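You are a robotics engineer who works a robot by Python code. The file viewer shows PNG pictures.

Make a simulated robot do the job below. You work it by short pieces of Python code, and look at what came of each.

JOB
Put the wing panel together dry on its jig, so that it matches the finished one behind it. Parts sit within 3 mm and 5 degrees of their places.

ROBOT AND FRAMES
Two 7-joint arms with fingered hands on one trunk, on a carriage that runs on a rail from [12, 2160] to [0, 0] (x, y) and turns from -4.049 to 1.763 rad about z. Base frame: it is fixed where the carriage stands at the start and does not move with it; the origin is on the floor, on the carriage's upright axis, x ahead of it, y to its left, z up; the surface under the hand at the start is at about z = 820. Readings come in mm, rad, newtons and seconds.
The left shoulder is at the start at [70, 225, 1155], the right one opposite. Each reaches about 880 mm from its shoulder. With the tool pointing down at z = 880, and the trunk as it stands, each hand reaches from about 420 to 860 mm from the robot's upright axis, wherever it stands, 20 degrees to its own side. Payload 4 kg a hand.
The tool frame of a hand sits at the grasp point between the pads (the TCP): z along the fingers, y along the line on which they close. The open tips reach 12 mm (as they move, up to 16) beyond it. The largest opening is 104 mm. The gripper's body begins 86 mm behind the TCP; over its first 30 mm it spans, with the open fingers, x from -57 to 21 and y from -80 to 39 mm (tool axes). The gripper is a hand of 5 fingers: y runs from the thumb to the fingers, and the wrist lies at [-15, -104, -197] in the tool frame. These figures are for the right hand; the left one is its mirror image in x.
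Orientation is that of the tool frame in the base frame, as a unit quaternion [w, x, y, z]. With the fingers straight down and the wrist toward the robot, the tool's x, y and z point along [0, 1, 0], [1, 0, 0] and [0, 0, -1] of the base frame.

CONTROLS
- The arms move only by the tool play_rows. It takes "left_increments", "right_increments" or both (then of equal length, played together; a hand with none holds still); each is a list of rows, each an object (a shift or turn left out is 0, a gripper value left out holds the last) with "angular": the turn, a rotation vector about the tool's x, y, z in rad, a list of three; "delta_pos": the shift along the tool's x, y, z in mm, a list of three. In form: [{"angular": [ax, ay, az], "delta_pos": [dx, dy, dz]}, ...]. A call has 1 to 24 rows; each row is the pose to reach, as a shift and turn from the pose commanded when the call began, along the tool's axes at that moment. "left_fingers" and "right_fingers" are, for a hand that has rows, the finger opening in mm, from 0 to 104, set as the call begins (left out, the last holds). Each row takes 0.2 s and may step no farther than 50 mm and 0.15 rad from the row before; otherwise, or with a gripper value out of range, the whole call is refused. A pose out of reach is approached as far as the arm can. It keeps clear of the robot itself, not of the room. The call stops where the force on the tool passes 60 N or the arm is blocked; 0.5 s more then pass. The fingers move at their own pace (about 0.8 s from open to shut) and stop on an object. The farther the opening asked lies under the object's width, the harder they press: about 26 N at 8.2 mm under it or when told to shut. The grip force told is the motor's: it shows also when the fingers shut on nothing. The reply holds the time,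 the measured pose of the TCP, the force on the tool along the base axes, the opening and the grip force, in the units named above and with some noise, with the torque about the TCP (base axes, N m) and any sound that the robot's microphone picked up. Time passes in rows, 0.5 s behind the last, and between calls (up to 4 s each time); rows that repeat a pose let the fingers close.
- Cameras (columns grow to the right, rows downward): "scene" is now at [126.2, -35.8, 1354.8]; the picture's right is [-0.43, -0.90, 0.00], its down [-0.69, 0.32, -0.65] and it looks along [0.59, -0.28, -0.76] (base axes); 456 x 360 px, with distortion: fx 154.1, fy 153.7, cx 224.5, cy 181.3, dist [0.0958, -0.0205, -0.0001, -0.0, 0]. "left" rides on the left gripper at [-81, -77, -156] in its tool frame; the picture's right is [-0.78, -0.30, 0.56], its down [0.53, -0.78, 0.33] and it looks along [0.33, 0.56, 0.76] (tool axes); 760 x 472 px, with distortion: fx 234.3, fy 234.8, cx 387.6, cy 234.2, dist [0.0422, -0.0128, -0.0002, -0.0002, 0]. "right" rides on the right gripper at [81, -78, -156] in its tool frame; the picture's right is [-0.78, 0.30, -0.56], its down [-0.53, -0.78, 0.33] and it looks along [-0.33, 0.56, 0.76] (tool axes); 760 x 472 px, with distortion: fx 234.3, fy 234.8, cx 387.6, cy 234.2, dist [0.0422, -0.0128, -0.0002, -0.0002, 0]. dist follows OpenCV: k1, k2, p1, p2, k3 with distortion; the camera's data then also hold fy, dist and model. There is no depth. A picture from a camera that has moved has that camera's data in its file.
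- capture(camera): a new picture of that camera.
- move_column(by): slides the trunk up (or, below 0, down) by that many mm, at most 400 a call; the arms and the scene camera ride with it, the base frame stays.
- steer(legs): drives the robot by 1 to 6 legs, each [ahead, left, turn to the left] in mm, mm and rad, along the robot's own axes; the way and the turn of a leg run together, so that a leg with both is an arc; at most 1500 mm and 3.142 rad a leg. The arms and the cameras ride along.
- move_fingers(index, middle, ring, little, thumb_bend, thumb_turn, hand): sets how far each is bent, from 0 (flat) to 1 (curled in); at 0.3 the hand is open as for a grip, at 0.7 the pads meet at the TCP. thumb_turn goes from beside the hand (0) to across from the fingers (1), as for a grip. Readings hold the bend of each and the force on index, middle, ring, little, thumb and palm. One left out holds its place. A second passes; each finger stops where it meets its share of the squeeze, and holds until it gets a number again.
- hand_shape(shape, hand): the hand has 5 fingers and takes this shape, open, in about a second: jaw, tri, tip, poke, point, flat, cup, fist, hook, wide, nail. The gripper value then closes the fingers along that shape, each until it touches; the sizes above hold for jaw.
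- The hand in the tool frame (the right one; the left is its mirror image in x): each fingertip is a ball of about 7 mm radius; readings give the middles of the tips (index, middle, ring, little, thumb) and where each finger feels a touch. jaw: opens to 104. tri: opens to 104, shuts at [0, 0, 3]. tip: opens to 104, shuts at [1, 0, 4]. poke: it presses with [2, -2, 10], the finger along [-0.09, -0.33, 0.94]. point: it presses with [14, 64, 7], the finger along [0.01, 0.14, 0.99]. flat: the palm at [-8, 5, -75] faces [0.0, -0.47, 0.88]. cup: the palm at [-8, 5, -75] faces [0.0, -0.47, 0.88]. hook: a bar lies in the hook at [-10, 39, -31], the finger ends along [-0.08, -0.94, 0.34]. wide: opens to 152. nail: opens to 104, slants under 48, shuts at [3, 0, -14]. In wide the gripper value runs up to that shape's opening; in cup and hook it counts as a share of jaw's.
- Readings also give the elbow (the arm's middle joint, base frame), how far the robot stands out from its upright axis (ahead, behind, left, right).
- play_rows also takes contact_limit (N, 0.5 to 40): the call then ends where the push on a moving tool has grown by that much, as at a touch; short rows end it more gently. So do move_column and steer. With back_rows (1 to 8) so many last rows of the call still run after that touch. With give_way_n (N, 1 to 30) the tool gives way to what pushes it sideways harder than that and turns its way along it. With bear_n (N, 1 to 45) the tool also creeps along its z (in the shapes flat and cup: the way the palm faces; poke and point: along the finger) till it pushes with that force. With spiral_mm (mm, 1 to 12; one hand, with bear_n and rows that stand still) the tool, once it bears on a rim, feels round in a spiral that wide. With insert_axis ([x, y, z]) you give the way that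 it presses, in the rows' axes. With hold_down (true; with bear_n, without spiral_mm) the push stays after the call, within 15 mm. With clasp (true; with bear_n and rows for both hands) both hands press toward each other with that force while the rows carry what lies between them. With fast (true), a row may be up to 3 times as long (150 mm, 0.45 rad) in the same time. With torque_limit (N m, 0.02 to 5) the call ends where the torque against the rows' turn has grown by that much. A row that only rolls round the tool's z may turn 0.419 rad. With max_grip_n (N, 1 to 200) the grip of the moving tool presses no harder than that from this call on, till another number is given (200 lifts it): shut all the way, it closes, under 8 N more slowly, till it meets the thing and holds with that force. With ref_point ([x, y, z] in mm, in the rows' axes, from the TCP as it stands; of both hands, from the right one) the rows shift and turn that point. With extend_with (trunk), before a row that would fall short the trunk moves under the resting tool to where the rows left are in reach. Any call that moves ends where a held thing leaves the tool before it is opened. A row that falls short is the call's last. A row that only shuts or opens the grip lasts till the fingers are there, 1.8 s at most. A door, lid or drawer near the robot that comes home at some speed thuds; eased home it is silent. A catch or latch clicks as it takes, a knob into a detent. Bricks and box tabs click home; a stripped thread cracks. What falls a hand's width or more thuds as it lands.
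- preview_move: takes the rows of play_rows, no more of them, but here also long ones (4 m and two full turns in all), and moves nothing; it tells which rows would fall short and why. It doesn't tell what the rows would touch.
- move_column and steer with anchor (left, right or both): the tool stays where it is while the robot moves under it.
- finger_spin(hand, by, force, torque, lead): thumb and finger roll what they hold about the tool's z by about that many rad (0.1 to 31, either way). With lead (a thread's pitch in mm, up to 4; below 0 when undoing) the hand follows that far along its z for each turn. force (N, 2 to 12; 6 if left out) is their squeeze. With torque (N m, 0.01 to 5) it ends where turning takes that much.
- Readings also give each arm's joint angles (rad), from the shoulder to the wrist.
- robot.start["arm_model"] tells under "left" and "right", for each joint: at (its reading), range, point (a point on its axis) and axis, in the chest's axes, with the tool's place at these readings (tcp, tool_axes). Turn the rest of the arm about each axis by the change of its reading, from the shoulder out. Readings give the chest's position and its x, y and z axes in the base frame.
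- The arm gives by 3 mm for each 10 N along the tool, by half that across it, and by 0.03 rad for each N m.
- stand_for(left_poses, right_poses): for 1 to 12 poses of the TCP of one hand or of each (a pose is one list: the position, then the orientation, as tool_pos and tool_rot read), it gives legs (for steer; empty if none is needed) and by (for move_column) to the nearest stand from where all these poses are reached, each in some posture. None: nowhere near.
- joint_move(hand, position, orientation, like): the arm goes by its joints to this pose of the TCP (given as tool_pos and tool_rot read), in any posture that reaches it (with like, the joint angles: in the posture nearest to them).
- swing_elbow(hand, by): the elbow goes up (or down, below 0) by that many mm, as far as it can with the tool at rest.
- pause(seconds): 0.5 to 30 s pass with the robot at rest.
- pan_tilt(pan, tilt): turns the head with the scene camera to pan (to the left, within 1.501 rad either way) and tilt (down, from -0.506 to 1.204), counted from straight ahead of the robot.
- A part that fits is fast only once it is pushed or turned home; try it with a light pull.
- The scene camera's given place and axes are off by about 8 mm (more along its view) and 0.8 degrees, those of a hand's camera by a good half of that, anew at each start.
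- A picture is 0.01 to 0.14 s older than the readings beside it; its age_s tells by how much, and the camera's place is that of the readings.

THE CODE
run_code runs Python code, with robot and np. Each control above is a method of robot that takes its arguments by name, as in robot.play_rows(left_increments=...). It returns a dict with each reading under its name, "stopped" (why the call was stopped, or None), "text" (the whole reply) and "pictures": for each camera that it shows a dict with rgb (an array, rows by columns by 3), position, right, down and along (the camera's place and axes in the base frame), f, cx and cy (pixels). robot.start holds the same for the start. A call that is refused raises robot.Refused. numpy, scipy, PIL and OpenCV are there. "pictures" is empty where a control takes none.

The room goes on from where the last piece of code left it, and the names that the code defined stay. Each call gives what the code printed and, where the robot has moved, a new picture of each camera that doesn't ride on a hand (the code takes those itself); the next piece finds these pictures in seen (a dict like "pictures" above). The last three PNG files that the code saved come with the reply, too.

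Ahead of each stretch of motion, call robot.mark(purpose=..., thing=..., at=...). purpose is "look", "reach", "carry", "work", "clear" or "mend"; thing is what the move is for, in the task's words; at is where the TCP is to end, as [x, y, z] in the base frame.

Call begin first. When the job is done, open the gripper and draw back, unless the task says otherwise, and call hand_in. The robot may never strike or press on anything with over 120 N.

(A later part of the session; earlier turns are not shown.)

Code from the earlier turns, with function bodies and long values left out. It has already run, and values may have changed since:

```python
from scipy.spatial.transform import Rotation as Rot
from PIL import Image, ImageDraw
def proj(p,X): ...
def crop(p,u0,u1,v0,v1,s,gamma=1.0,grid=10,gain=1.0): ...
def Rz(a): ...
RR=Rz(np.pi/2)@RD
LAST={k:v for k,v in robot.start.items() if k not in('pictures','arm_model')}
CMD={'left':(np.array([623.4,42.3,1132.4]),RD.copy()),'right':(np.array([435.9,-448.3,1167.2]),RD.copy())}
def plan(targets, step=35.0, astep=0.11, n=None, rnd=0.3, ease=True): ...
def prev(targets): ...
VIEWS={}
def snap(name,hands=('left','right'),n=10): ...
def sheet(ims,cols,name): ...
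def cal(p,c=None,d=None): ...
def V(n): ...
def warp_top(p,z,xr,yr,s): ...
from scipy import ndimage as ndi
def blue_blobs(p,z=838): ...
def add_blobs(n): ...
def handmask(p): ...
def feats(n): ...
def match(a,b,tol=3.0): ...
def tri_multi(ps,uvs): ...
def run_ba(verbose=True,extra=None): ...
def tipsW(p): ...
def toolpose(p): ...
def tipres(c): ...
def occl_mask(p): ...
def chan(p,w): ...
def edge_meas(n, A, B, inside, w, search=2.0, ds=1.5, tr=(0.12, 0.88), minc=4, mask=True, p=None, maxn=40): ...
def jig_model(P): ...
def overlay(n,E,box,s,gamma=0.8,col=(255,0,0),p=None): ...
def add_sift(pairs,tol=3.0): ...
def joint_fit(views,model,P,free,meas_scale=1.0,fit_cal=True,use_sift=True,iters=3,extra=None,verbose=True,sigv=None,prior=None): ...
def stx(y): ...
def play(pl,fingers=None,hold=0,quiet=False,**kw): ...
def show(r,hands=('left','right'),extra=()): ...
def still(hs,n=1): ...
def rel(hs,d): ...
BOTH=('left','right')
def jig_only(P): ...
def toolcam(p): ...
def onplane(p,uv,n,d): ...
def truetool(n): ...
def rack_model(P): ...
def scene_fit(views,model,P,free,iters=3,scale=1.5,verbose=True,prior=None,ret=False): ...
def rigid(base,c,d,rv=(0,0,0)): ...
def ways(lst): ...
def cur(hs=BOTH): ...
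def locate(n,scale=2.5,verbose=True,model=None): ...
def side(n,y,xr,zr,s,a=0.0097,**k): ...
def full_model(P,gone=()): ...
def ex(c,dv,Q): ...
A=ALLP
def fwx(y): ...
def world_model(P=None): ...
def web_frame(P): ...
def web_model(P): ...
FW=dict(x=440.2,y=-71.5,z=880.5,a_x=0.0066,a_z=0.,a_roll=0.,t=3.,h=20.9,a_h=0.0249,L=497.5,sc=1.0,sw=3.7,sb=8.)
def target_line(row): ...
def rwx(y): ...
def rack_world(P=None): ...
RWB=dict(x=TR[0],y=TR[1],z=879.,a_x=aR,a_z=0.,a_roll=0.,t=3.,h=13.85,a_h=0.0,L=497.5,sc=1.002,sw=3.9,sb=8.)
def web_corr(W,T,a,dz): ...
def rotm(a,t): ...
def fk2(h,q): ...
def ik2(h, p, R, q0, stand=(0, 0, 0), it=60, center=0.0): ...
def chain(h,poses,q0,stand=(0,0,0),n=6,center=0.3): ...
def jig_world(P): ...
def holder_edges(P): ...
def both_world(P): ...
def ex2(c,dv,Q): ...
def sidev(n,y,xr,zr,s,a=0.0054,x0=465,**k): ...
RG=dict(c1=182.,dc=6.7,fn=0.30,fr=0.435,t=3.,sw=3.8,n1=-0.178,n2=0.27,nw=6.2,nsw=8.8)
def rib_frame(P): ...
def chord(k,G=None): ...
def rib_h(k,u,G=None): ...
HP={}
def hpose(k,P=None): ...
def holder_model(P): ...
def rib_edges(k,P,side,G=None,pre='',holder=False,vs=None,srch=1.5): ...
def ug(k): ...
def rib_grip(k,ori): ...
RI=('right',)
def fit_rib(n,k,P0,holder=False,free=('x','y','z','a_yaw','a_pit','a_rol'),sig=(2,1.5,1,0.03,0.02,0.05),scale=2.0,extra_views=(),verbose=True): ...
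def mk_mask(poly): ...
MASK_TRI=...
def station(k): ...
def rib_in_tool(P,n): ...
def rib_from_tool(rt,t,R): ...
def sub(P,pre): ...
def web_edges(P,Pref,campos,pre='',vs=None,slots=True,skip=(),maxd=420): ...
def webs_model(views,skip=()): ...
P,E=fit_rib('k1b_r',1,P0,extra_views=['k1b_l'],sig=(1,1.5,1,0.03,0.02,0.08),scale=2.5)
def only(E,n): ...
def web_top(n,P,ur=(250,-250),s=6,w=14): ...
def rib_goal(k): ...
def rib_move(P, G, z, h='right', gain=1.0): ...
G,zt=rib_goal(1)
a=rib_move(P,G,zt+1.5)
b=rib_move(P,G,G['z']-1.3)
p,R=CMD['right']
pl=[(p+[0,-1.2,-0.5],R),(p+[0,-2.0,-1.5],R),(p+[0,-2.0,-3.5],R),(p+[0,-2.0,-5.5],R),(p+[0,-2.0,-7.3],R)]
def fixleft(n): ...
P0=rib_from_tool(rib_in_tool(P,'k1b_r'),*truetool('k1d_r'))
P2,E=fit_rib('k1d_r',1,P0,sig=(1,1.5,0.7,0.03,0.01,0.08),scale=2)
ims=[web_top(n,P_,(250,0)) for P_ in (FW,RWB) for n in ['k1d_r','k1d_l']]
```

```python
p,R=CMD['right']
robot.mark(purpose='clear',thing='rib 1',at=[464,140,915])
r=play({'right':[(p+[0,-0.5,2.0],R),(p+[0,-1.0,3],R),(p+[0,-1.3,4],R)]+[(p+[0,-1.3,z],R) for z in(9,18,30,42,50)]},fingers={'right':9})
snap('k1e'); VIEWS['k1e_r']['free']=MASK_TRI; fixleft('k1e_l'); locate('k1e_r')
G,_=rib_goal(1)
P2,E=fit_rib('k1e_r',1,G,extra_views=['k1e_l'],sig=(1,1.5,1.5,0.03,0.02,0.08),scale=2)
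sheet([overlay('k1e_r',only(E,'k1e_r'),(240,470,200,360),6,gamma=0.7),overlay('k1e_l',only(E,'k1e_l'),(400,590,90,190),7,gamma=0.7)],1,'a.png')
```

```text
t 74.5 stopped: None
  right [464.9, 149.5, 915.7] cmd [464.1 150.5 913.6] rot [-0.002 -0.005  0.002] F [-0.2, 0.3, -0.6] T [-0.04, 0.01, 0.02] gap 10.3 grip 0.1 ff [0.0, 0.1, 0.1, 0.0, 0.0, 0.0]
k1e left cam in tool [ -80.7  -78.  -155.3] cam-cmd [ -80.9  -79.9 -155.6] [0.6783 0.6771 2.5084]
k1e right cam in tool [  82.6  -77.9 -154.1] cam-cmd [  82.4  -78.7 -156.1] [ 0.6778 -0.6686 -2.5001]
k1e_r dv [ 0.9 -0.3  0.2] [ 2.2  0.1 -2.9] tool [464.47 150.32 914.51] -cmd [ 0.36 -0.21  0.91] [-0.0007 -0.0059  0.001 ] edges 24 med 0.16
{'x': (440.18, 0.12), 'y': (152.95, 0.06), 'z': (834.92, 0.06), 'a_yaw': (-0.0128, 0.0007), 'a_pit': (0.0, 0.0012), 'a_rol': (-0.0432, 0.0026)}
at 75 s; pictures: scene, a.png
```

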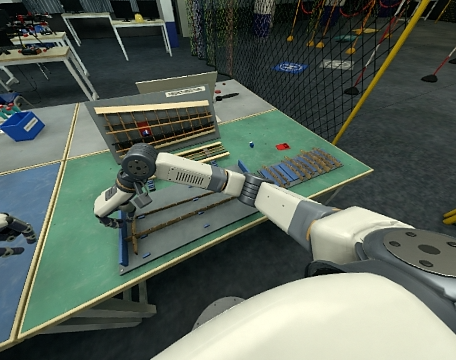

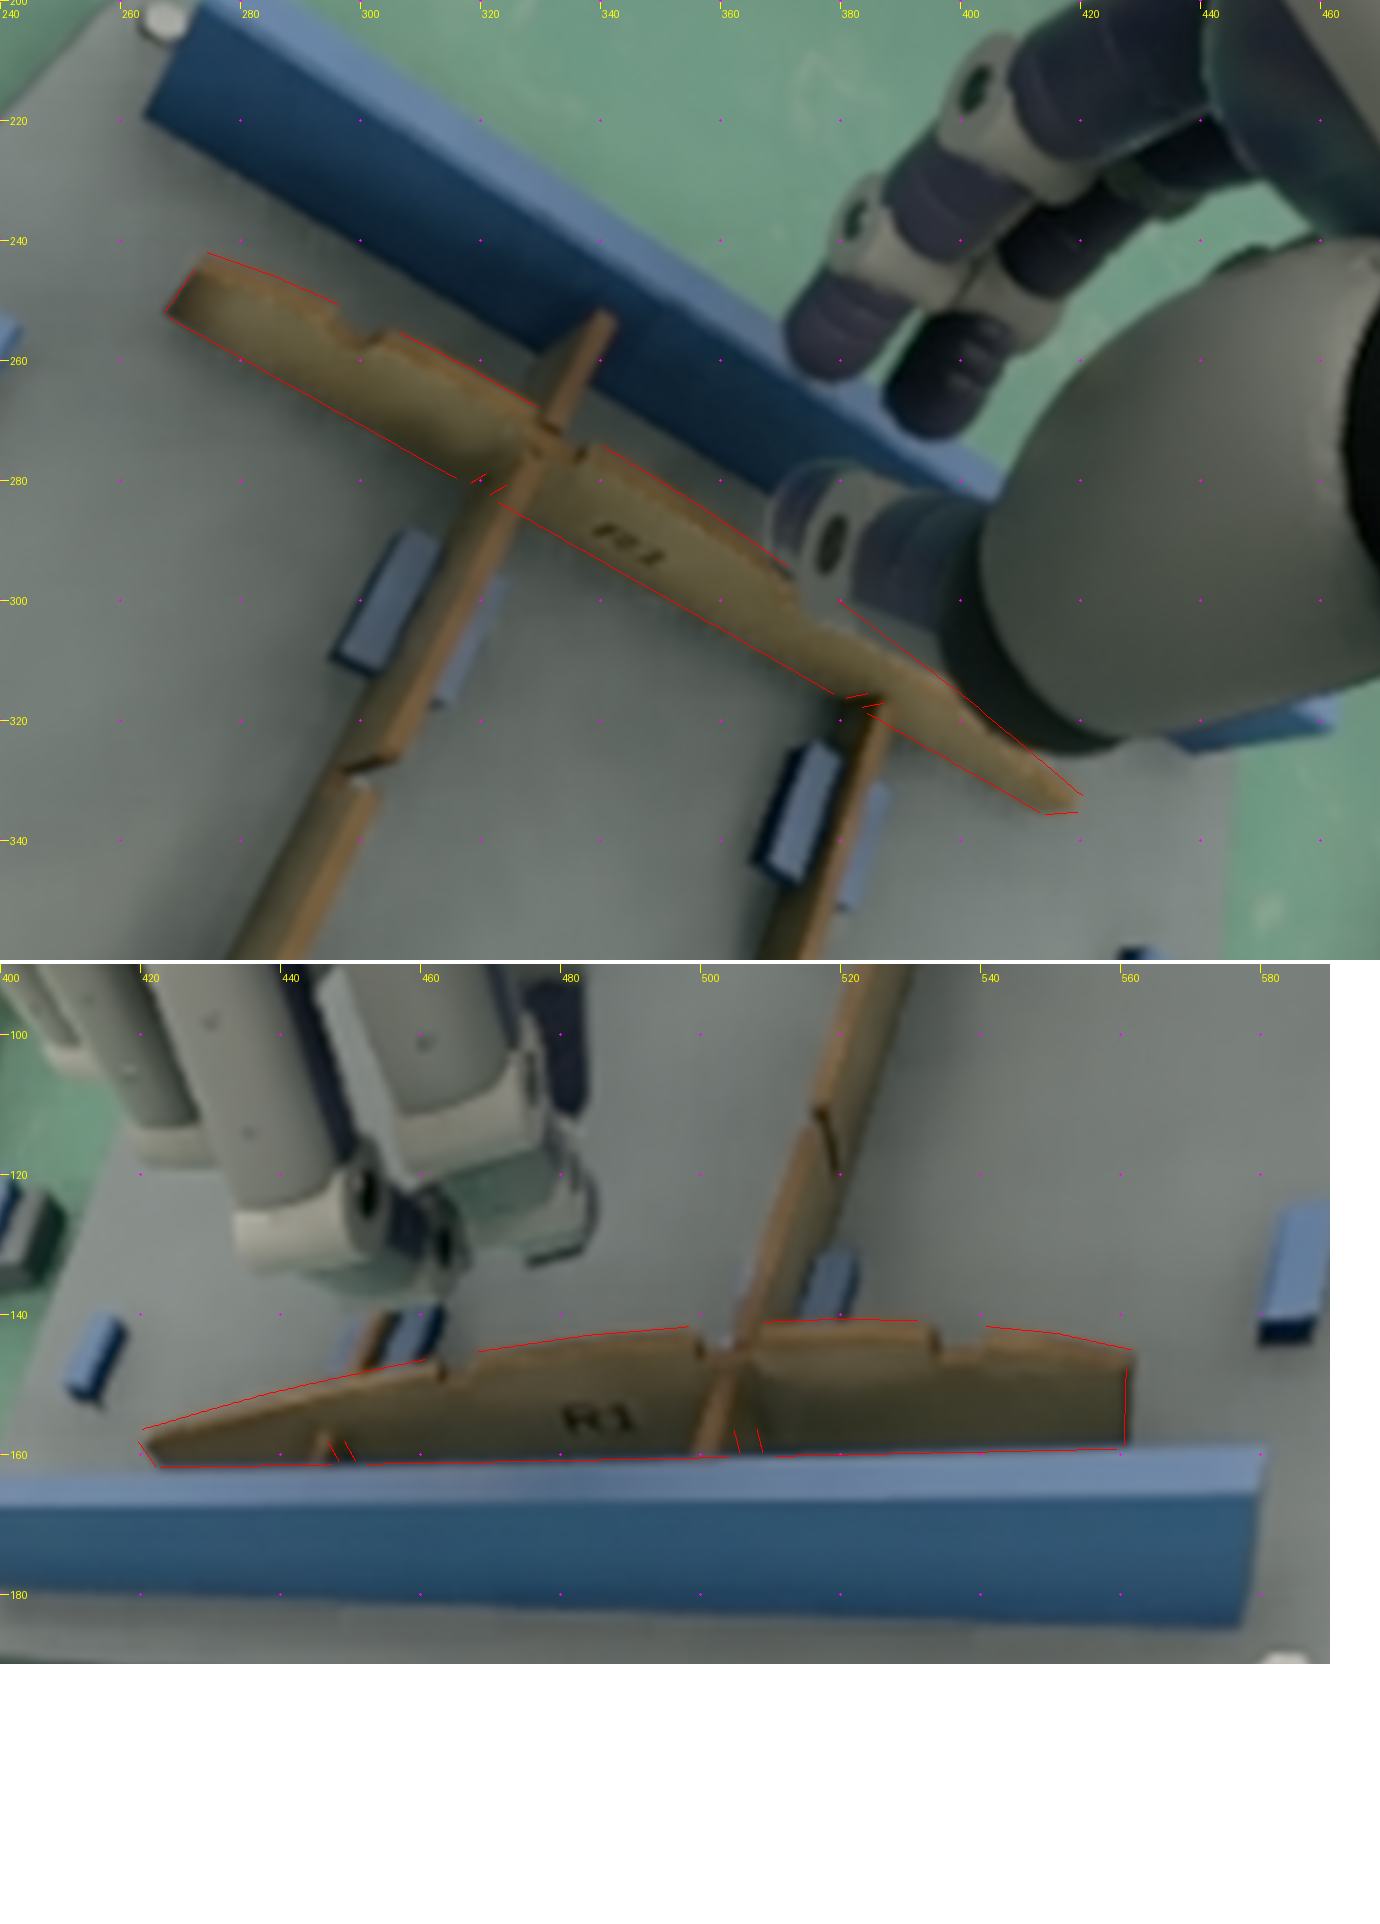

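```python
t,R=truetool('k1b_r'); pl_=V('k1b_l')
for nm,uv,xt in [('mid PIP',(457.3,140.5),-2.5),('mid DIP',(467.8,142),-2.5),('idx PIP',(479,124.5),17),('idx DIP',(486.3,133.5),16)]:
    X=onplane(pl_,uv,R[:,0],R[:,0]@t+xt); print(nm,(R.T@(X-t)).round(1))
def slot_off(n,P,free_slots,verbose=True):
    p=V(n); O,ex,ey,ez=web_frame(P); out=[]
    for k in free_slots:
        u0=(225-50*(k-1))*P['sc']; C=O+ey*u0+ez*(P['h']+P['a_h']*u0-0.6)
        if abs((p['position']-C)@ey)>75: continue
        u=np.arange(-9,9.01,0.1); v=np.arange(-4,4.01,0.2)
        uv=proj(p,C+u[:,None,None]*ey+v[None,:,None]*ex)
        if uv[...,0].min()<3 or uv[...,1].min()<3 or uv[...,0].max()>756 or uv[...,1].max()>468: continue
        I=ndi.map_coordinates(chan(VIEWS[n],(1,-.5,-.5)),[uv[...,1],uv[...,0]],order=3,prefilter=False)
        side=np.r_[I[:30],I[-30:]].mean(0); j=ndi.uniform_filter1d(side,11).argmax()
        pr=I[:,max(j-4,0):j+5].mean(1); base=np.r_[pr[:30],pr[-30:]].mean(); dip=np.clip(base-pr,0,None); dip=np.minimum(dip,0.7*dip.max()); dip=np.clip(dip-0.25*dip.max(),0,None)
        out.append((k,(u*dip).sum()/dip.sum(),v[j]))
    if verbose: print(n,[(k,round(a,2),round(b,1)) for k,a,b in out])
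    return out
for n in ['k1b_r','k1c_r','k1d_r','k1e_r']:
    slot_off(n,FW,range(2,11)); slot_off(n,RWB,range(2,11))
```

```text
mid PIP [ -2.5  32.5 -26.7]
mid DIP [-2.5 17.8 -3.8]
idx PIP [ 17.   18.5 -30.1]
idx DIP [16.   9.8 -5. ]
k1b_r [(2, np.float64(-0.16), np.float64(-0.2)), (3, np.float64(0.08), np.float64(0.0))]
k1b_r [(2, np.float64(-0.06), np.float64(0.0)), (3, np.float64(0.1), np.float64(0.2))]
k1c_r [(2, np.float64(0.92), np.float64(-0.4)), (3, np.float64(1.18), np.float64(-0.2))]
k1c_r [(2, np.float64(-0.44), np.float64(0.4))]
k1d_r [(2, np.float64(-1.46), np.float64(-0.2)), (3, np.float64(-0.98), np.float64(0.0))]
k1d_r [(2, np.float64(-0.64), np.float64(1.0))]
k1e_r [(2, np.float64(-1.03), np.float64(-0.8)), (3, np.float64(-0.94), np.float64(-0.6))]
k1e_r [(2, np.float64(-0.7), np.float64(0.2)), (3, np.float64(-0.7), np.float64(0.4))]
at 75 s; pictures: none, as the robot has not moved
```

```python
FW['y']-=1.0; RWB['y']-=0.7
def Rx(a): return Rot.from_rotvec([a,0,0]).as_matrix()
RRp=Rz(0.011)@Rx(0.085)@RR; RLp=Rz(np.pi)@RRp
ST={}
def world_all(P=None): return both_world(A)
def rib_grip(k,sy):
    u=ug(k); top_=HP['z']+rib_h(k,u); depth=5.6 if k<8 else 5.0
    return np.array([HP[f'x{k}']+u,HP[f'y{k}']-0.005*u-0.6*sy,top_-depth+2.8-0.8])
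def shot(name,left=False,mask=None):
    snap(name,BOTH if left else RI); VIEWS[name+'_r']['free']=MASK_TRI if mask is None else mask
    if left: fixleft(name+'_l')
    locate(name+'_r',model=world_all); return name+'_r'
def fetch(k,ori,sy,pre=(),gap=11):
    g=rib_grip(k,sy); robot.mark(purpose='reach',thing=f'rib {k}',at=list(map(float,g)))
    p0,R0_=CMD['right']
    wp=list(pre)+[(np.array([g[0],g[1],905.]),ori),(g+[0,0,9],ori)]
    pl=plan({'right':wp},step=42,rnd=0.45)['right']; pl+=[(g+[0,0,z],ori) for z in(5,2,0)]
    r=play({'right':pl},fingers={'right':gap})
    assert not r['stopped']
    return g
def pinch(k):
    f,r_,zt=station(k); robot.mark(purpose='carry',thing=f'rib {k}',at=[float(f[0]+ug(k)),float(f[1]),float(CMD['right'][0][2]+6)])
    r=play(still(RI,2),fingers={'right':0},max_grip_n=7.8)
    n=shot(f'k{k}a')
    P1,E=fit_rib(n,k,hpose(k),True,sig=(1,0.4,0.3,0.01,0.003,0.08),scale=2.5)
    ST[k]=dict(P=P1,n=n,rt=rib_in_tool(P1,n)); print('in tool',ST[k]['rt'][0].round(1))
    ff=r['right_finger forces']; assert ff[4]>4 and ff[0]>1.5, 'no grip'
    return E
def deliver(k,lift=58):
    G,zt=rib_goal(k); P1=ST[k]['P']; p0,R0_=CMD['right']
    hov,Rh=rib_move(dict(P1,a_rol=P1['a_rol']*0.7,a_pit=0.),G,zt+2.5)
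    wp=[(p0+[0,0,lift],R0_),(np.array([hov[0],hov[1],p0[2]+lift+3]),Rh),(hov+[0,0,4],Rh)]
    pl=plan({'right':wp},step=42,rnd=0.4)['right']+[(hov+[0,0,1],Rh),(hov,Rh)]
    r=play({'right':pl}); assert not r['stopped']
    return look_rib(k,f'k{k}b')
def look_rib(k,name,rt=None,stereo=False):
    n=shot(name,True); P0=rib_from_tool(ST[k]['rt'] if rt is None else rt,*truetool(n))
    print('pred',{a:round(float(b),3) for a,b in P0.items()})
    P,E=fit_rib(n,k,P0,extra_views=[name+'_l'] if stereo else [],sig=(1,1.5,0.5,0.03,0.006,0.08),scale=2.5)
    ST[k].update(Pb=P,nb=n); G,zt=rib_goal(k)
    print('rib ',{a:round(float(b),3) for a,b in P.items()}); print('goal',{a:round(float(b),3) for a,b in G.items()},'web top',round(zt,1))
    return E
def rib_pic(k,name,E,file='a.png'):
    n=name+'_r'; Ew=webs_model([n])({**{'F'+a:v for a,v in FW.items()},**{'R'+a:v for a,v in RWB.items()}})
    Ew={a:b for a,b in Ew.items() if 'slot' in a}
    im=overlay(n,only({**E,**Ew},n),(240,480,190,440),4,gamma=0.7)
    P=ST[k].get('Pb',ST[k]['P']); El=rib_edges(k,P,1); c=proj(V(name+'_l'),[P['x']+35,P['y'],P['z']+12])
    im2=overlay(name+'_l',El,(c[0]-60,c[0]+60,c[1]-45,c[1]+45),5,gamma=0.7)
    S=Image.new('RGB',(im.width+im2.width,im.height)); S.paste(im,(0,0)); S.paste(im2,(im.width,0)); S.save(file)
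fetch(3,RRp,1); pinch(3); E=deliver(3)
slot_off('k3b_r',FW,[4,5,6]); slot_off('k3b_r',RWB,[4,5,6]); rib_pic(3,'k3b',E)
```

```text
t 80.6 stopped: None
  right [461.5, -568.1, 854.5] cmd [ 461.6 -565.5  854.8] rot [ 0.003 -0.    -0.001] F [0.0, -1.0, 0.2] T [0.05, 0.0, 0.01] gap 12.0 grip 0.0 ff [0.1, 0.0, 0.0, 0.0, 0.0, 0.0]
t 82.4 stopped: None
  right [461.6, -567.9, 854.6] cmd [ 461.6 -565.5  854.8] rot [ 0.003 -0.    -0.001] F [0.3, -0.8, 0.2] T [-0.02, 0.0, -0.03] gap 0.5 grip 8.1 ff [4.1, 3.2, 0.0, 0.0, 6.4, 0.0]
  * left_mean force [0.22, -0.23, -0.02]
  * right_mean force [-0.01, 0.61, 0.18]
  * right_touch [[9.4, 0.7, 3.4], [-8.9, 1.0, 3.9], None, None, [-0.2, -1.8, 1.2]]
k3a right cam in tool [  80.5  -78.6 -155.6] cam-cmd [  80.7  -81.4 -155.3] [ 0.6762 -0.6759 -2.5062]
k3a_r dv [ 0.1 -1.2  0.7] [-0.9 -0.5  0. ] tool [ 462.2  -566.67  854.55] -cmd [ 0.56 -1.14 -0.23] [ 0.0061 -0.0021  0.0002] edges 65 med 0.21
{'x': (439.04, 0.12), 'y': (-564.29, 0.17), 'z': (828.8, 0.27), 'a_yaw': (-0.0013, 0.0016), 'a_pit': (0.0003, 0.0025), 'a_rol': (-0.1276, 0.0038)}
in tool [23.2  0.3 25.8]
t 87.5 stopped: None
  right [462.8, 51.7, 888.3] cmd [462.1  52.9 887.2] rot [0.002 0.001 0.001] F [0.2, -0.3, -0.1] T [0.01, -0.01, -0.04] gap 0.4 grip 7.8 ff [3.3, 2.9, 0.0, 0.1, 6.4, 0.0]
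  * right_touch [[7.9, 1.5, 4.2], [-8.9, 0.4, 3.2], None, None, [-0.6, -2.3, 3.5]]
k3b left cam in tool [ -80.6  -78.1 -155.3] cam-cmd [ -80.9  -79.9 -155.5] [0.6783 0.6771 2.5084]
k3b right cam in tool [  80.   -77.2 -155. ] cam-cmd [  79.1  -78.8 -156. ] [ 0.6729 -0.6744 -2.5062]
k3b_r dv [-0.3 -1.6 -0.8] [0.6 0.4 0.1] tool [462.89  53.23 888.36] -cmd [0.77 0.32 1.18] [ 0.0026 -0.0001  0.0011] edges 25 med 0.17
pred {'x': 439.68, 'y': 53.297, 'z': 862.559, 'a_yaw': -0.005, 'a_pit': -0.002, 'a_rol': -0.034}
{'x': (439.94, 0.08), 'y': (49.98, 0.15), 'z': (862.51, 0.35), 'a_yaw': (0.0239, 0.0014), 'a_pit': (-0.0018, 0.0031), 'a_rol': (0.0675, 0.004)}
rib  {'x': 439.936, 'y': 49.977, 'z': 862.51, 'a_yaw': 0.024, 'a_pit': -0.002, 'a_rol': 0.067}
goal {'x': 439.518, 'y': 51.917, 'z': 834.689, 'a_yaw': -0.005, 'a_pit': 0.0, 'a_rol': 0.0} web top 858.7
k3b_r [(4, np.float64(0.31), np.float64(-0.6)), (5, np.float64(0.58), np.float64(-0.4))]
k3b_r [(4, np.float64(0.42), np.float64(0.2)), (5, np.float64(0.55), np.float64(0.8))]
at 87 s; pictures: scene, a.png
```

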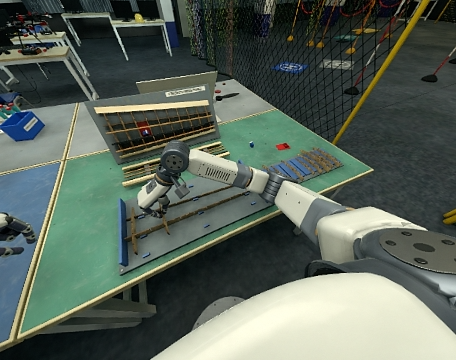

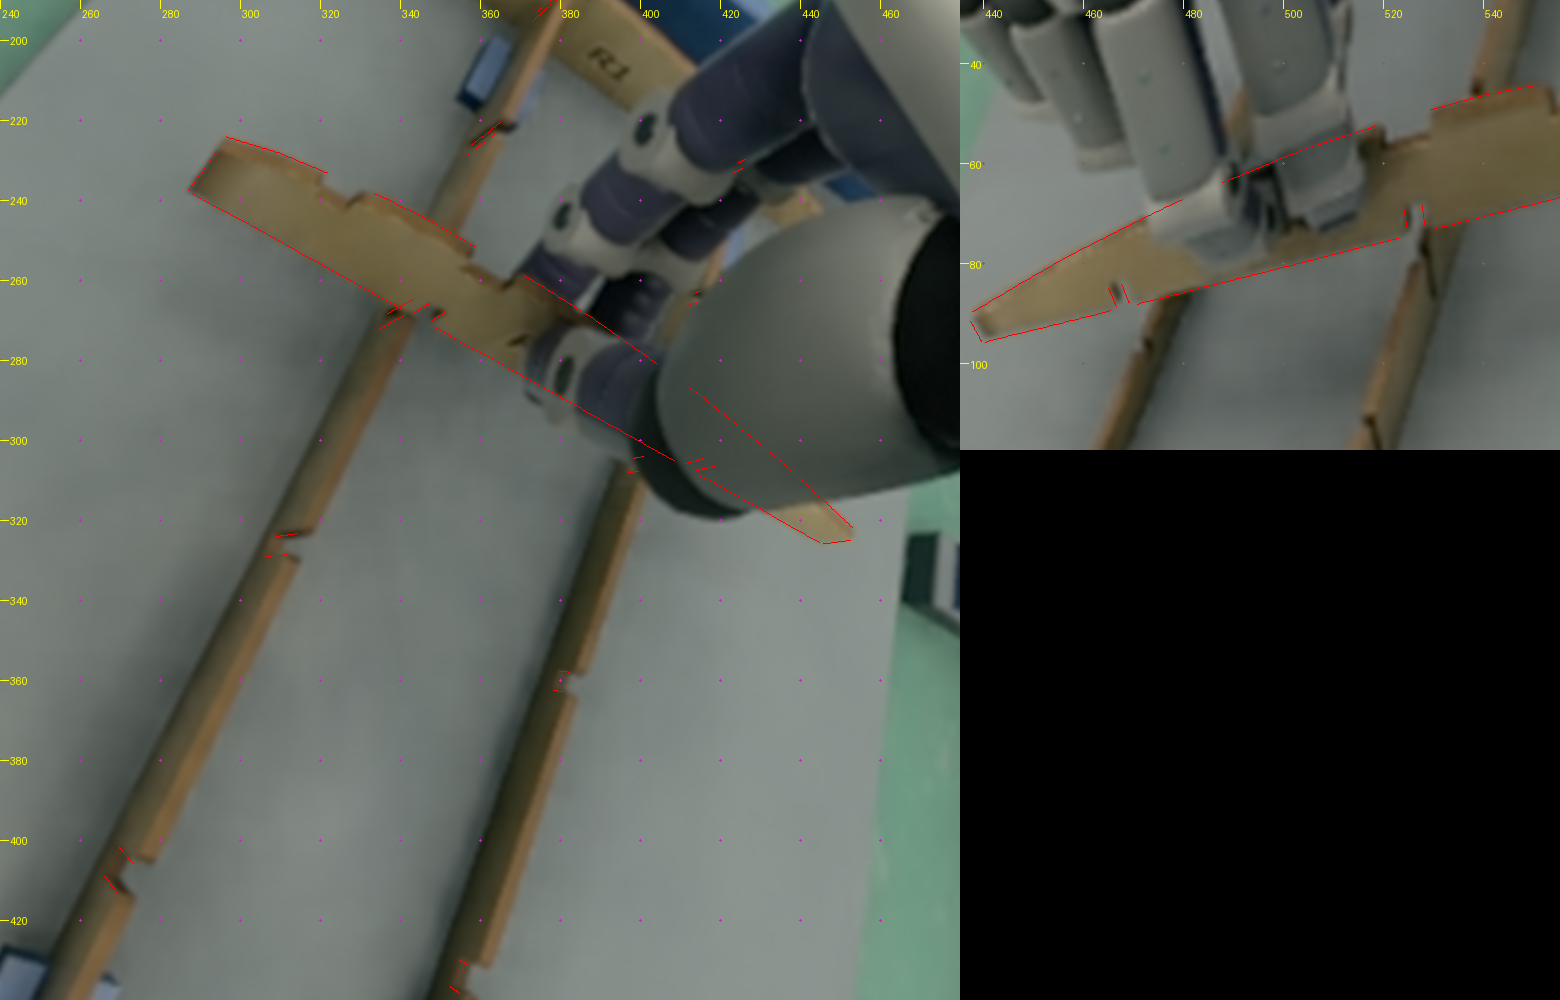

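```python
FW['y']+=0.45; RWB['y']+=0.45
print(rib_in_tool(ST[3]['Pb'],'k3b_r'))
def insert(k,dy=0.0,drag=0.0,over=1.2,limit=6,zend=None):
    G,zt=rib_goal(k); P=ST[k]['Pb']; G=dict(G,y=G['y']+dy)
    a=rib_move(P,G,zt+1.0); b=rib_move(P,G,(G['z']-over) if zend is None else zend)
    robot.mark(purpose='carry',thing=f'rib {k}',at=list(map(float,b[0])))
    n=max(3,int(np.ceil((a[0][2]-b[0][2])/4.5)))
    pl=plan({'right':[a]},n=2,ease=False)['right']
    for f_ in np.linspace(0,1,n+1)[1:]:
        p=a[0]+(b[0]-a[0])*f_; zb=P['z']+p[2]-CMD['right'][0][2]
        pl.append((p+[0,drag*np.clip((840-zb)/5,0,1),0],b[1]))
    r=play({'right':pl},hold=1,contact_limit=limit)
    rt=rib_in_tool(P,ST[k]['nb']); n=shot(f'k{k}c',True); P0=rib_from_tool(rt,*truetool(n))
    print('pred',{a:round(float(b),3) for a,b in P0.items()})
    P2,E=fit_rib(n,k,P0,sig=(1,1.5,0.5,0.03,0.006,0.08),scale=2); ST[k]['Pb']=P2; ST[k]['nb']=n
    return E
E=insert(3,dy=-0.3,drag=0.8)
slot_off('k3c_r',FW,[4,5,6]); slot_off('k3c_r',RWB,[4,5,6]); rib_pic(3,'k3c',E)
```

```text
(array([22.95767437, -3.03260963, 25.87812841]), array([[-0.99987282,  0.01594617,  0.00023489],
       [ 0.01592698,  0.99769929,  0.06589733],
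       [ 0.00081646,  0.06589269, -0.99782638]]))
t 89.4 stopped: None
  right [463.8, 51.6, 861.0] cmd [461.7  53.5 858.3] rot [ 0.003 -0.004  0.002] F [0.8, -0.4, 2.2] T [0.0, -0.01, -0.04] gap 0.4 grip 7.9 ff [3.5, 3.1, 0.0, 0.1, 6.8, 0.1]
  * right_touch [[8.1, 0.3, 4.1], [-8.8, 1.2, 2.7], None, None, [0.0, -2.2, 2.9]]
k3c left cam in tool [ -80.4  -78.3 -155.3] cam-cmd [ -81.1  -79.9 -155.7] [0.6788 0.6773 2.5082]
k3c right cam in tool [  82.   -76.7 -155.2] cam-cmd [  80.2  -79.  -157.5] [ 0.6811 -0.6719 -2.5037]
k3c_r dv [ 0.3 -0.7  0.4] [-0.3  4.1 -1.4] tool [463.18  53.47 860.21] -cmd [ 1.45 -0.01  1.91] [ 0.0017 -0.0027  0.0007] edges 13 med 0.16
pred {'x': 440.258, 'y': 52.617, 'z': 834.143, 'a_yaw': -0.006, 'a_pit': 0.002, 'a_rol': 0.001}
{'x': (440.29, 0.15), 'y': (52.93, 0.57), 'z': (833.73, 1.15), 'a_yaw': (-0.0064, 0.0044), 'a_pit': (-0.0001, 0.0086), 'a_rol': (0.0122, 0.0062)}
k3c_r [(4, np.float64(-0.46), np.float64(-0.2)), (5, np.float64(-0.44), np.float64(0.0))]
k3c_r [(4, np.float64(-0.64), np.float64(1.0))]
at 89 s; pictures: scene, a.png
```

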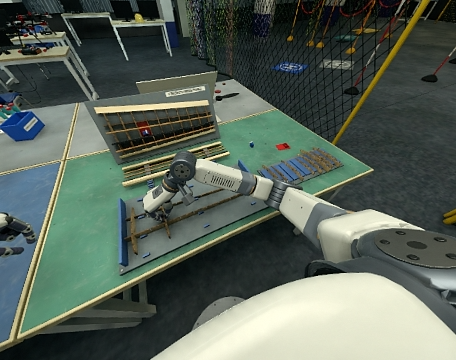

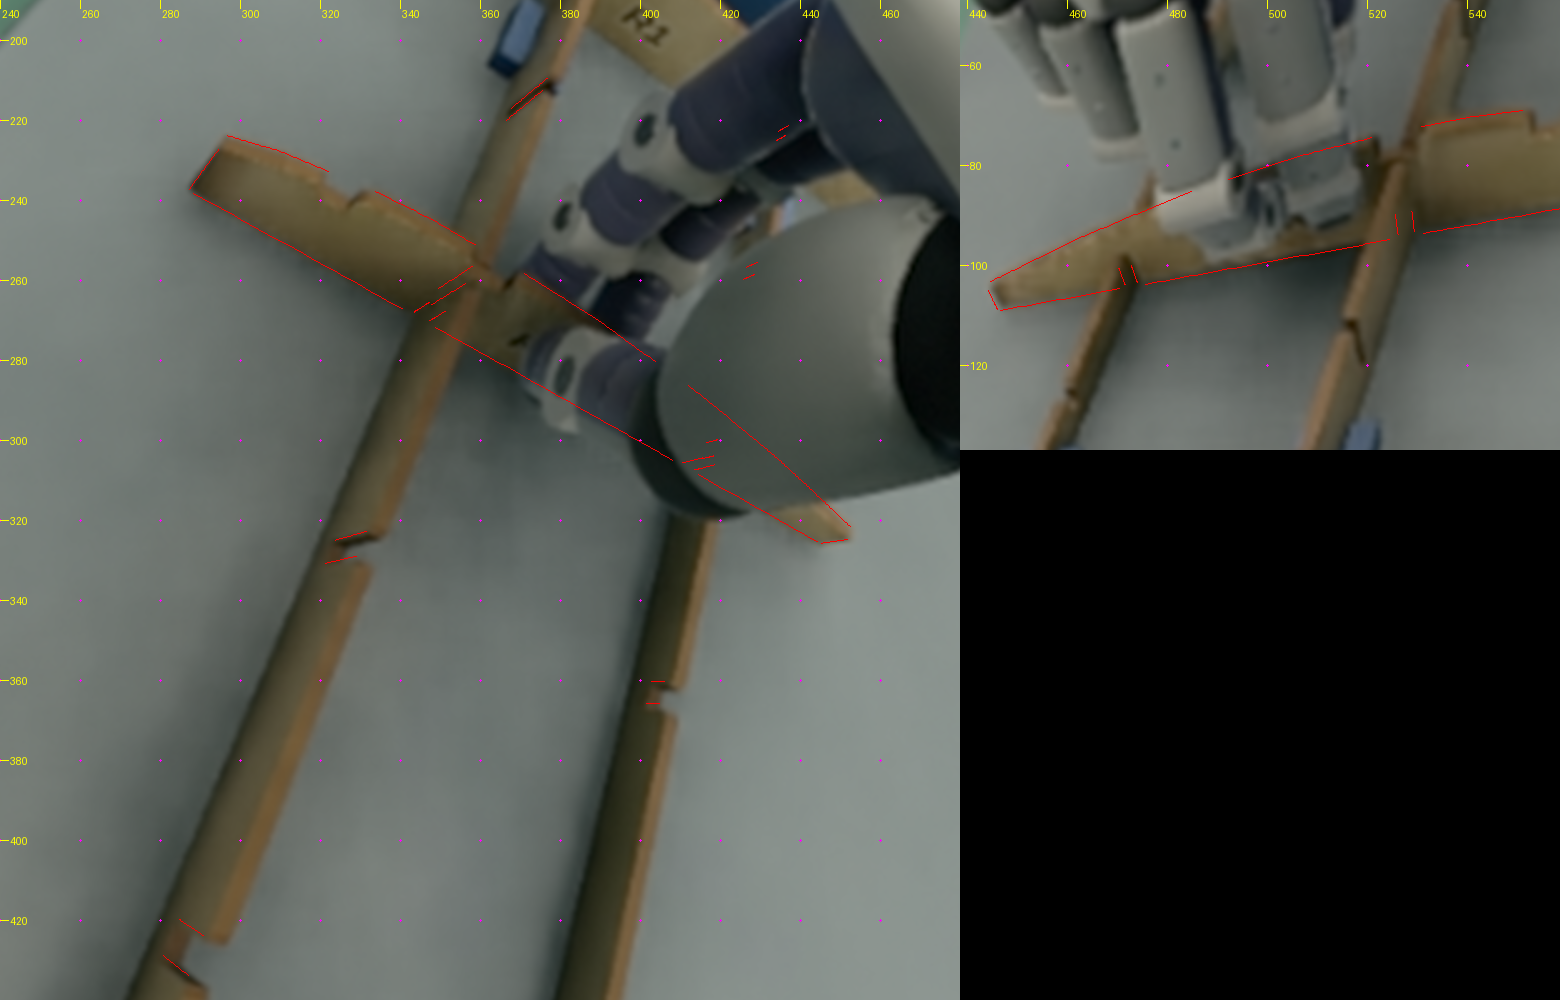

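```python
FW['y']-=0.25; RWB['y']-=0.3
RRp=Rz(-0.005)@Rx(0.08)@RR; RLp=Rz(np.pi)@RRp
def release(k,gap=10):
    p,R=CMD['right']; robot.mark(purpose='clear',thing=f'rib {k}',at=[float(p[0]),float(p[1]),905.])
    r=play({'right':[(p+[0,0,1.0],R),(p+[0,0,2.5],R)]+[(p+[0,0,z],R) for z in(8,20)]},fingers={'right':gap},quiet=True)
    return [(np.array([p[0],p[1],912.]),R)]
def natural(k):
    # where the rib will hang once it is free of the holder
    o,M=ST[k]['rt']; ew=M[:,2]; pin=o+ew*((3-o[2])/ew[2]); sgn=np.sign(M[0,0])
    ew2=np.array([0,0.08,-1.]); ew2/=np.linalg.norm(ew2); eu=np.array([sgn,0,0.]); en=np.cross(ew2,eu)
    pin=pin.copy(); pin[1]=0.5*pin[1]-0.5
    return pin-ew2*np.linalg.norm(pin-o),np.array([eu,en,ew2]).T
def deliver(k,lift=58,extra=None):
    G,zt=rib_goal(k); p0,R0_=CMD['right']; ST[k]['rt']=natural(k); P1=rib_from_tool(ST[k]['rt'],p0+[0.6,0,1.0],R0_)
    hov,Rh=rib_move(P1,G,zt+2.5)
    wp=[(p0+[0,0,lift],R0_),(np.array([hov[0],hov[1],p0[2]+lift+3]),Rh),(hov+[0,0,4],Rh)]
    pl=plan({'right':wp},step=42,rnd=0.4)['right']+[(hov+[0,0,1],Rh),(hov,Rh)]
    r=play({'right':pl}); assert not r['stopped']
    return look_rib(k,f'k{k}b')
pre=release(3); fetch(4,RRp,1,pre); pinch(4); E=deliver(4)
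slot_off('k4b_r',FW,[5,6,7]); slot_off('k4b_r',RWB,[5,6,7]); rib_pic(4,'k4b',E)
```

```text
t 95.3 stopped: None
  right [462.1, -431.5, 853.5] cmd [ 461.4 -429.4  853.7] rot [-0.002  0.    -0.001] F [0.0, -1.0, 0.5] T [-0.03, -0.03, 0.01] gap 10.5 grip 0.1 ff [0.0, 0.1, 0.1, 0.0, 0.0, 0.1]
t 96.5 stopped: None
  right [462.0, -431.3, 854.0] cmd [ 461.4 -429.4  853.7] rot [-0.002  0.    -0.001] F [-0.3, 0.8, 0.5] T [0.0, 0.04, -0.03] gap 0.0 grip 8.1 ff [4.0, 3.0, 0.0, 0.1, 6.1, 0.0]
  * left_mean force [-0.04, -0.19, -0.04]
  * right_mean force [0.09, 0.3, -0.3]
  * right_touch [[7.0, 1.1, 5.1], [-9.3, 0.3, 3.6], None, None, [-0.1, -2.2, 2.8]]
k4a right cam in tool [  80.6  -75.1 -155.3] cam-cmd [  80.1  -76.6 -156. ] [ 0.6769 -0.6675 -2.5057]
k4a_r dv [-1.3  0.6 -0.8] [-0.1 -0.5 -1.2] tool [ 462.42 -429.47  853.65] -cmd [ 1.02 -0.11 -0.01] [-0.     -0.004  -0.0011] edges 65 med 0.21
{'x': (439.62, 0.09), 'y': (-428.0, 0.17), 'z': (828.75, 0.29), 'a_yaw': (-0.0004, 0.0016), 'a_pit': (-0.0005, 0.0026), 'a_rol': (-0.1149, 0.004)}
in tool [22.9 -0.7 24.8]
t 100.7 stopped: None
  right [462.2, 1.9, 884.9] cmd [461.5   2.9 883.9] rot [-0.002  0.     0.   ] F [-0.4, 0.6, 0.6] T [-0.02, 0.01, 0.02] gap 0.0 grip 7.6 ff [3.6, 3.3, 0.0, 0.1, 6.9, 0.1]
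  * right_touch [[7.8, -1.6, 3.7], [-8.3, 2.0, 3.7], None, None, [0.8, -2.2, 3.1]]
k4b left cam in tool [ -80.6  -78.2 -155.3] cam-cmd [ -80.9  -79.9 -155.5] [0.6784 0.677  2.5085]
k4b right cam in tool [  81.6  -78.7 -154.9] cam-cmd [  80.8  -79.3 -156.1] [ 0.6771 -0.6692 -2.5045]
k4b_r dv [-0.4 -1.   0.8] [ 1.2  1.8 -0.9] tool [461.86   2.47 883.63] -cmd [ 0.4  -0.47 -0.25] [-0.0012 -0.003   0.0002] edges 28 med 0.17
pred {'x': 439.137, 'y': 1.616, 'z': 858.636, 'a_yaw': -0.006, 'a_pit': 0.003, 'a_rol': 0.001}
{'x': (439.65, 0.11), 'y': (-0.68, 0.19), 'z': (858.61, 0.38), 'a_yaw': (0.0572, 0.0019), 'a_pit': (0.0167, 0.0069), 'a_rol': (-0.0051, 0.005)}
rib  {'x': 439.653, 'y': -0.679, 'z': 858.614, 'a_yaw': 0.057, 'a_pit': 0.017, 'a_rol': -0.005}
goal {'x': 439.259, 'y': 2.118, 'z': 834.689, 'a_yaw': -0.006, 'a_pit': 0.0, 'a_rol': 0.0} web top 857.5
k4b_r [(5, np.float64(0.07), np.float64(-0.4)), (6, np.float64(0.39), np.float64(-0.2))]
k4b_r [(5, np.float64(0.28), np.float64(0.8)), (6, np.float64(0.3), np.float64(1.0))]
at 101 s; pictures: scene, a.png
```

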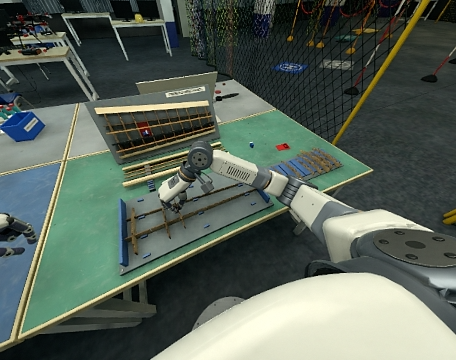

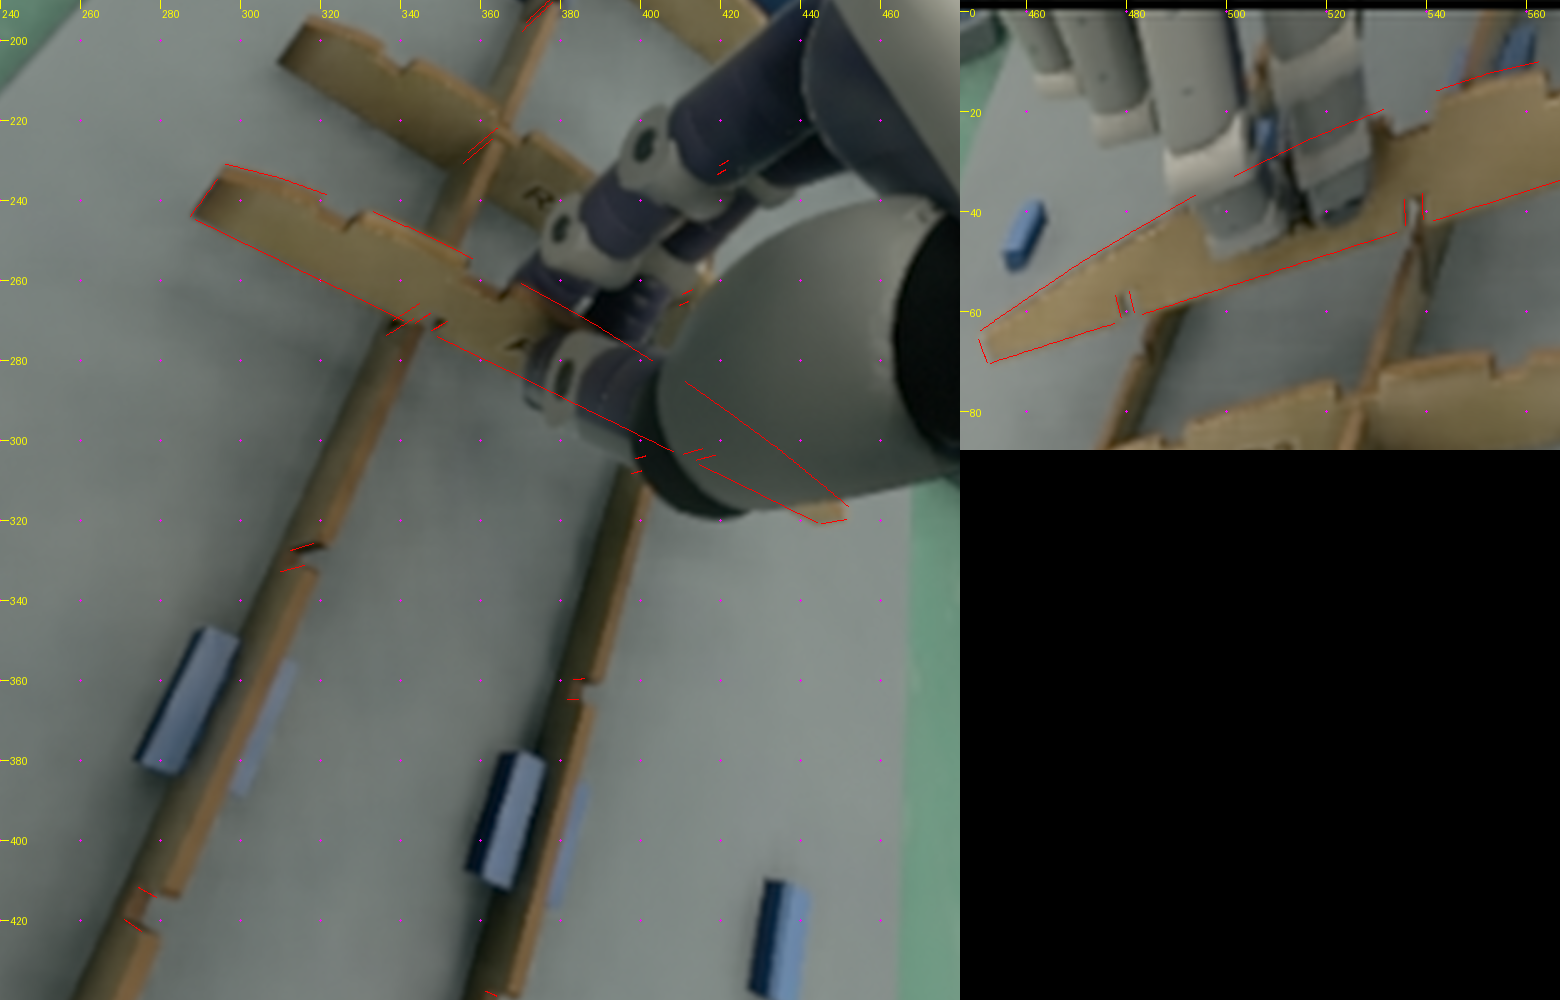

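```python
P=ST[4]['Pb']; Ps,E=fit_rib('k4b_r',4,dict(P,a_pit=0.003,a_yaw=0.05),extra_views=['k4b_l'],sig=(1,1.5,0.7,0.03,0.01,0.08),scale=2)
print({a:round(float(b),4) for a,b in Ps.items()})
Pm,E=fit_rib('k4b_r',4,dict(P,a_pit=0.003,a_yaw=0.05),sig=(1,1.5,0.5,0.03,0.003,0.08),scale=2)
print({a:round(float(b),4) for a,b in Pm.items()})
ST[4]['Pb']=Ps; FW['y']+=0.2; RWB['y']+=0.25
E=insert(4,dy=0.1,drag=1.3)
slot_off('k4c_r',FW,[5,6,7]); slot_off('k4c_r',RWB,[5,6,7]); rib_pic(4,'k4c',E)
```

```text
{'x': (439.69, 0.07), 'y': (-0.43, 0.07), 'z': (857.89, 0.06), 'a_yaw': (0.0545, 0.0011), 'a_pit': (0.0218, 0.0013), 'a_rol': (0.0032, 0.004)}
{'x': 439.6914, 'y': -0.4304, 'z': 857.8938, 'a_yaw': 0.0545, 'a_pit': 0.0218, 'a_rol': 0.0032}
{'x': (439.62, 0.11), 'y': (-0.7, 0.19), 'z': (858.6, 0.38), 'a_yaw': (0.0573, 0.0019), 'a_pit': (0.0117, 0.0069), 'a_rol': (-0.0064, 0.0051)}
{'x': 439.6174, 'y': -0.7011, 'z': 858.5967, 'a_yaw': 0.0573, 'a_pit': 0.0117, 'a_rol': -0.0064}
t 102.8 stopped: None
  right [462.0, 3.8, 859.6] cmd [461.7   5.7 859. ] rot [-0.004 -0.001  0.001] F [0.7, -0.1, 2.0] T [0.02, 0.01, -0.02] gap 0.0 grip 8.0 ff [3.9, 3.5, 0.0, 0.0, 7.6, 0.0]
  * right_touch [[7.3, -1.8, 4.0], [-9.1, 0.4, 3.2], None, None, [0.4, -3.9, 2.3]]
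k4c left cam in tool [ -80.8  -78.1 -155.3] cam-cmd [ -81.1  -79.9 -155.7] [0.6788 0.6772 2.5082]
k4c right cam in tool [  81.   -77.1 -154.6] cam-cmd [  80.8  -78.3 -155.6] [ 0.6738 -0.6684 -2.5033]
k4c_r dv [ 0.6 -0.1 -0.5] [-0.1  0.2 -0.4] tool [462.68   5.33 859.46] -cmd [ 0.93 -0.36  0.45] [-0.0009 -0.003   0.0032] edges 28 med 0.19
pred {'x': 439.827, 'y': 3.792, 'z': 834.203, 'a_yaw': -0.003, 'a_pit': 0.0, 'a_rol': -0.0}
{'x': (440.12, 0.11), 'y': (3.81, 0.32), 'z': (833.99, 0.69), 'a_yaw': (0.0001, 0.0027), 'a_pit': (-0.0015, 0.0055), 'a_rol': (0.0056, 0.0054)}
k4c_r [(5, np.float64(0.81), np.float64(0.0)), (6, np.float64(1.26), np.float64(0.2))]
k4c_r [(5, np.float64(0.94), np.float64(0.8))]
at 103 s; pictures: scene, a.png
```

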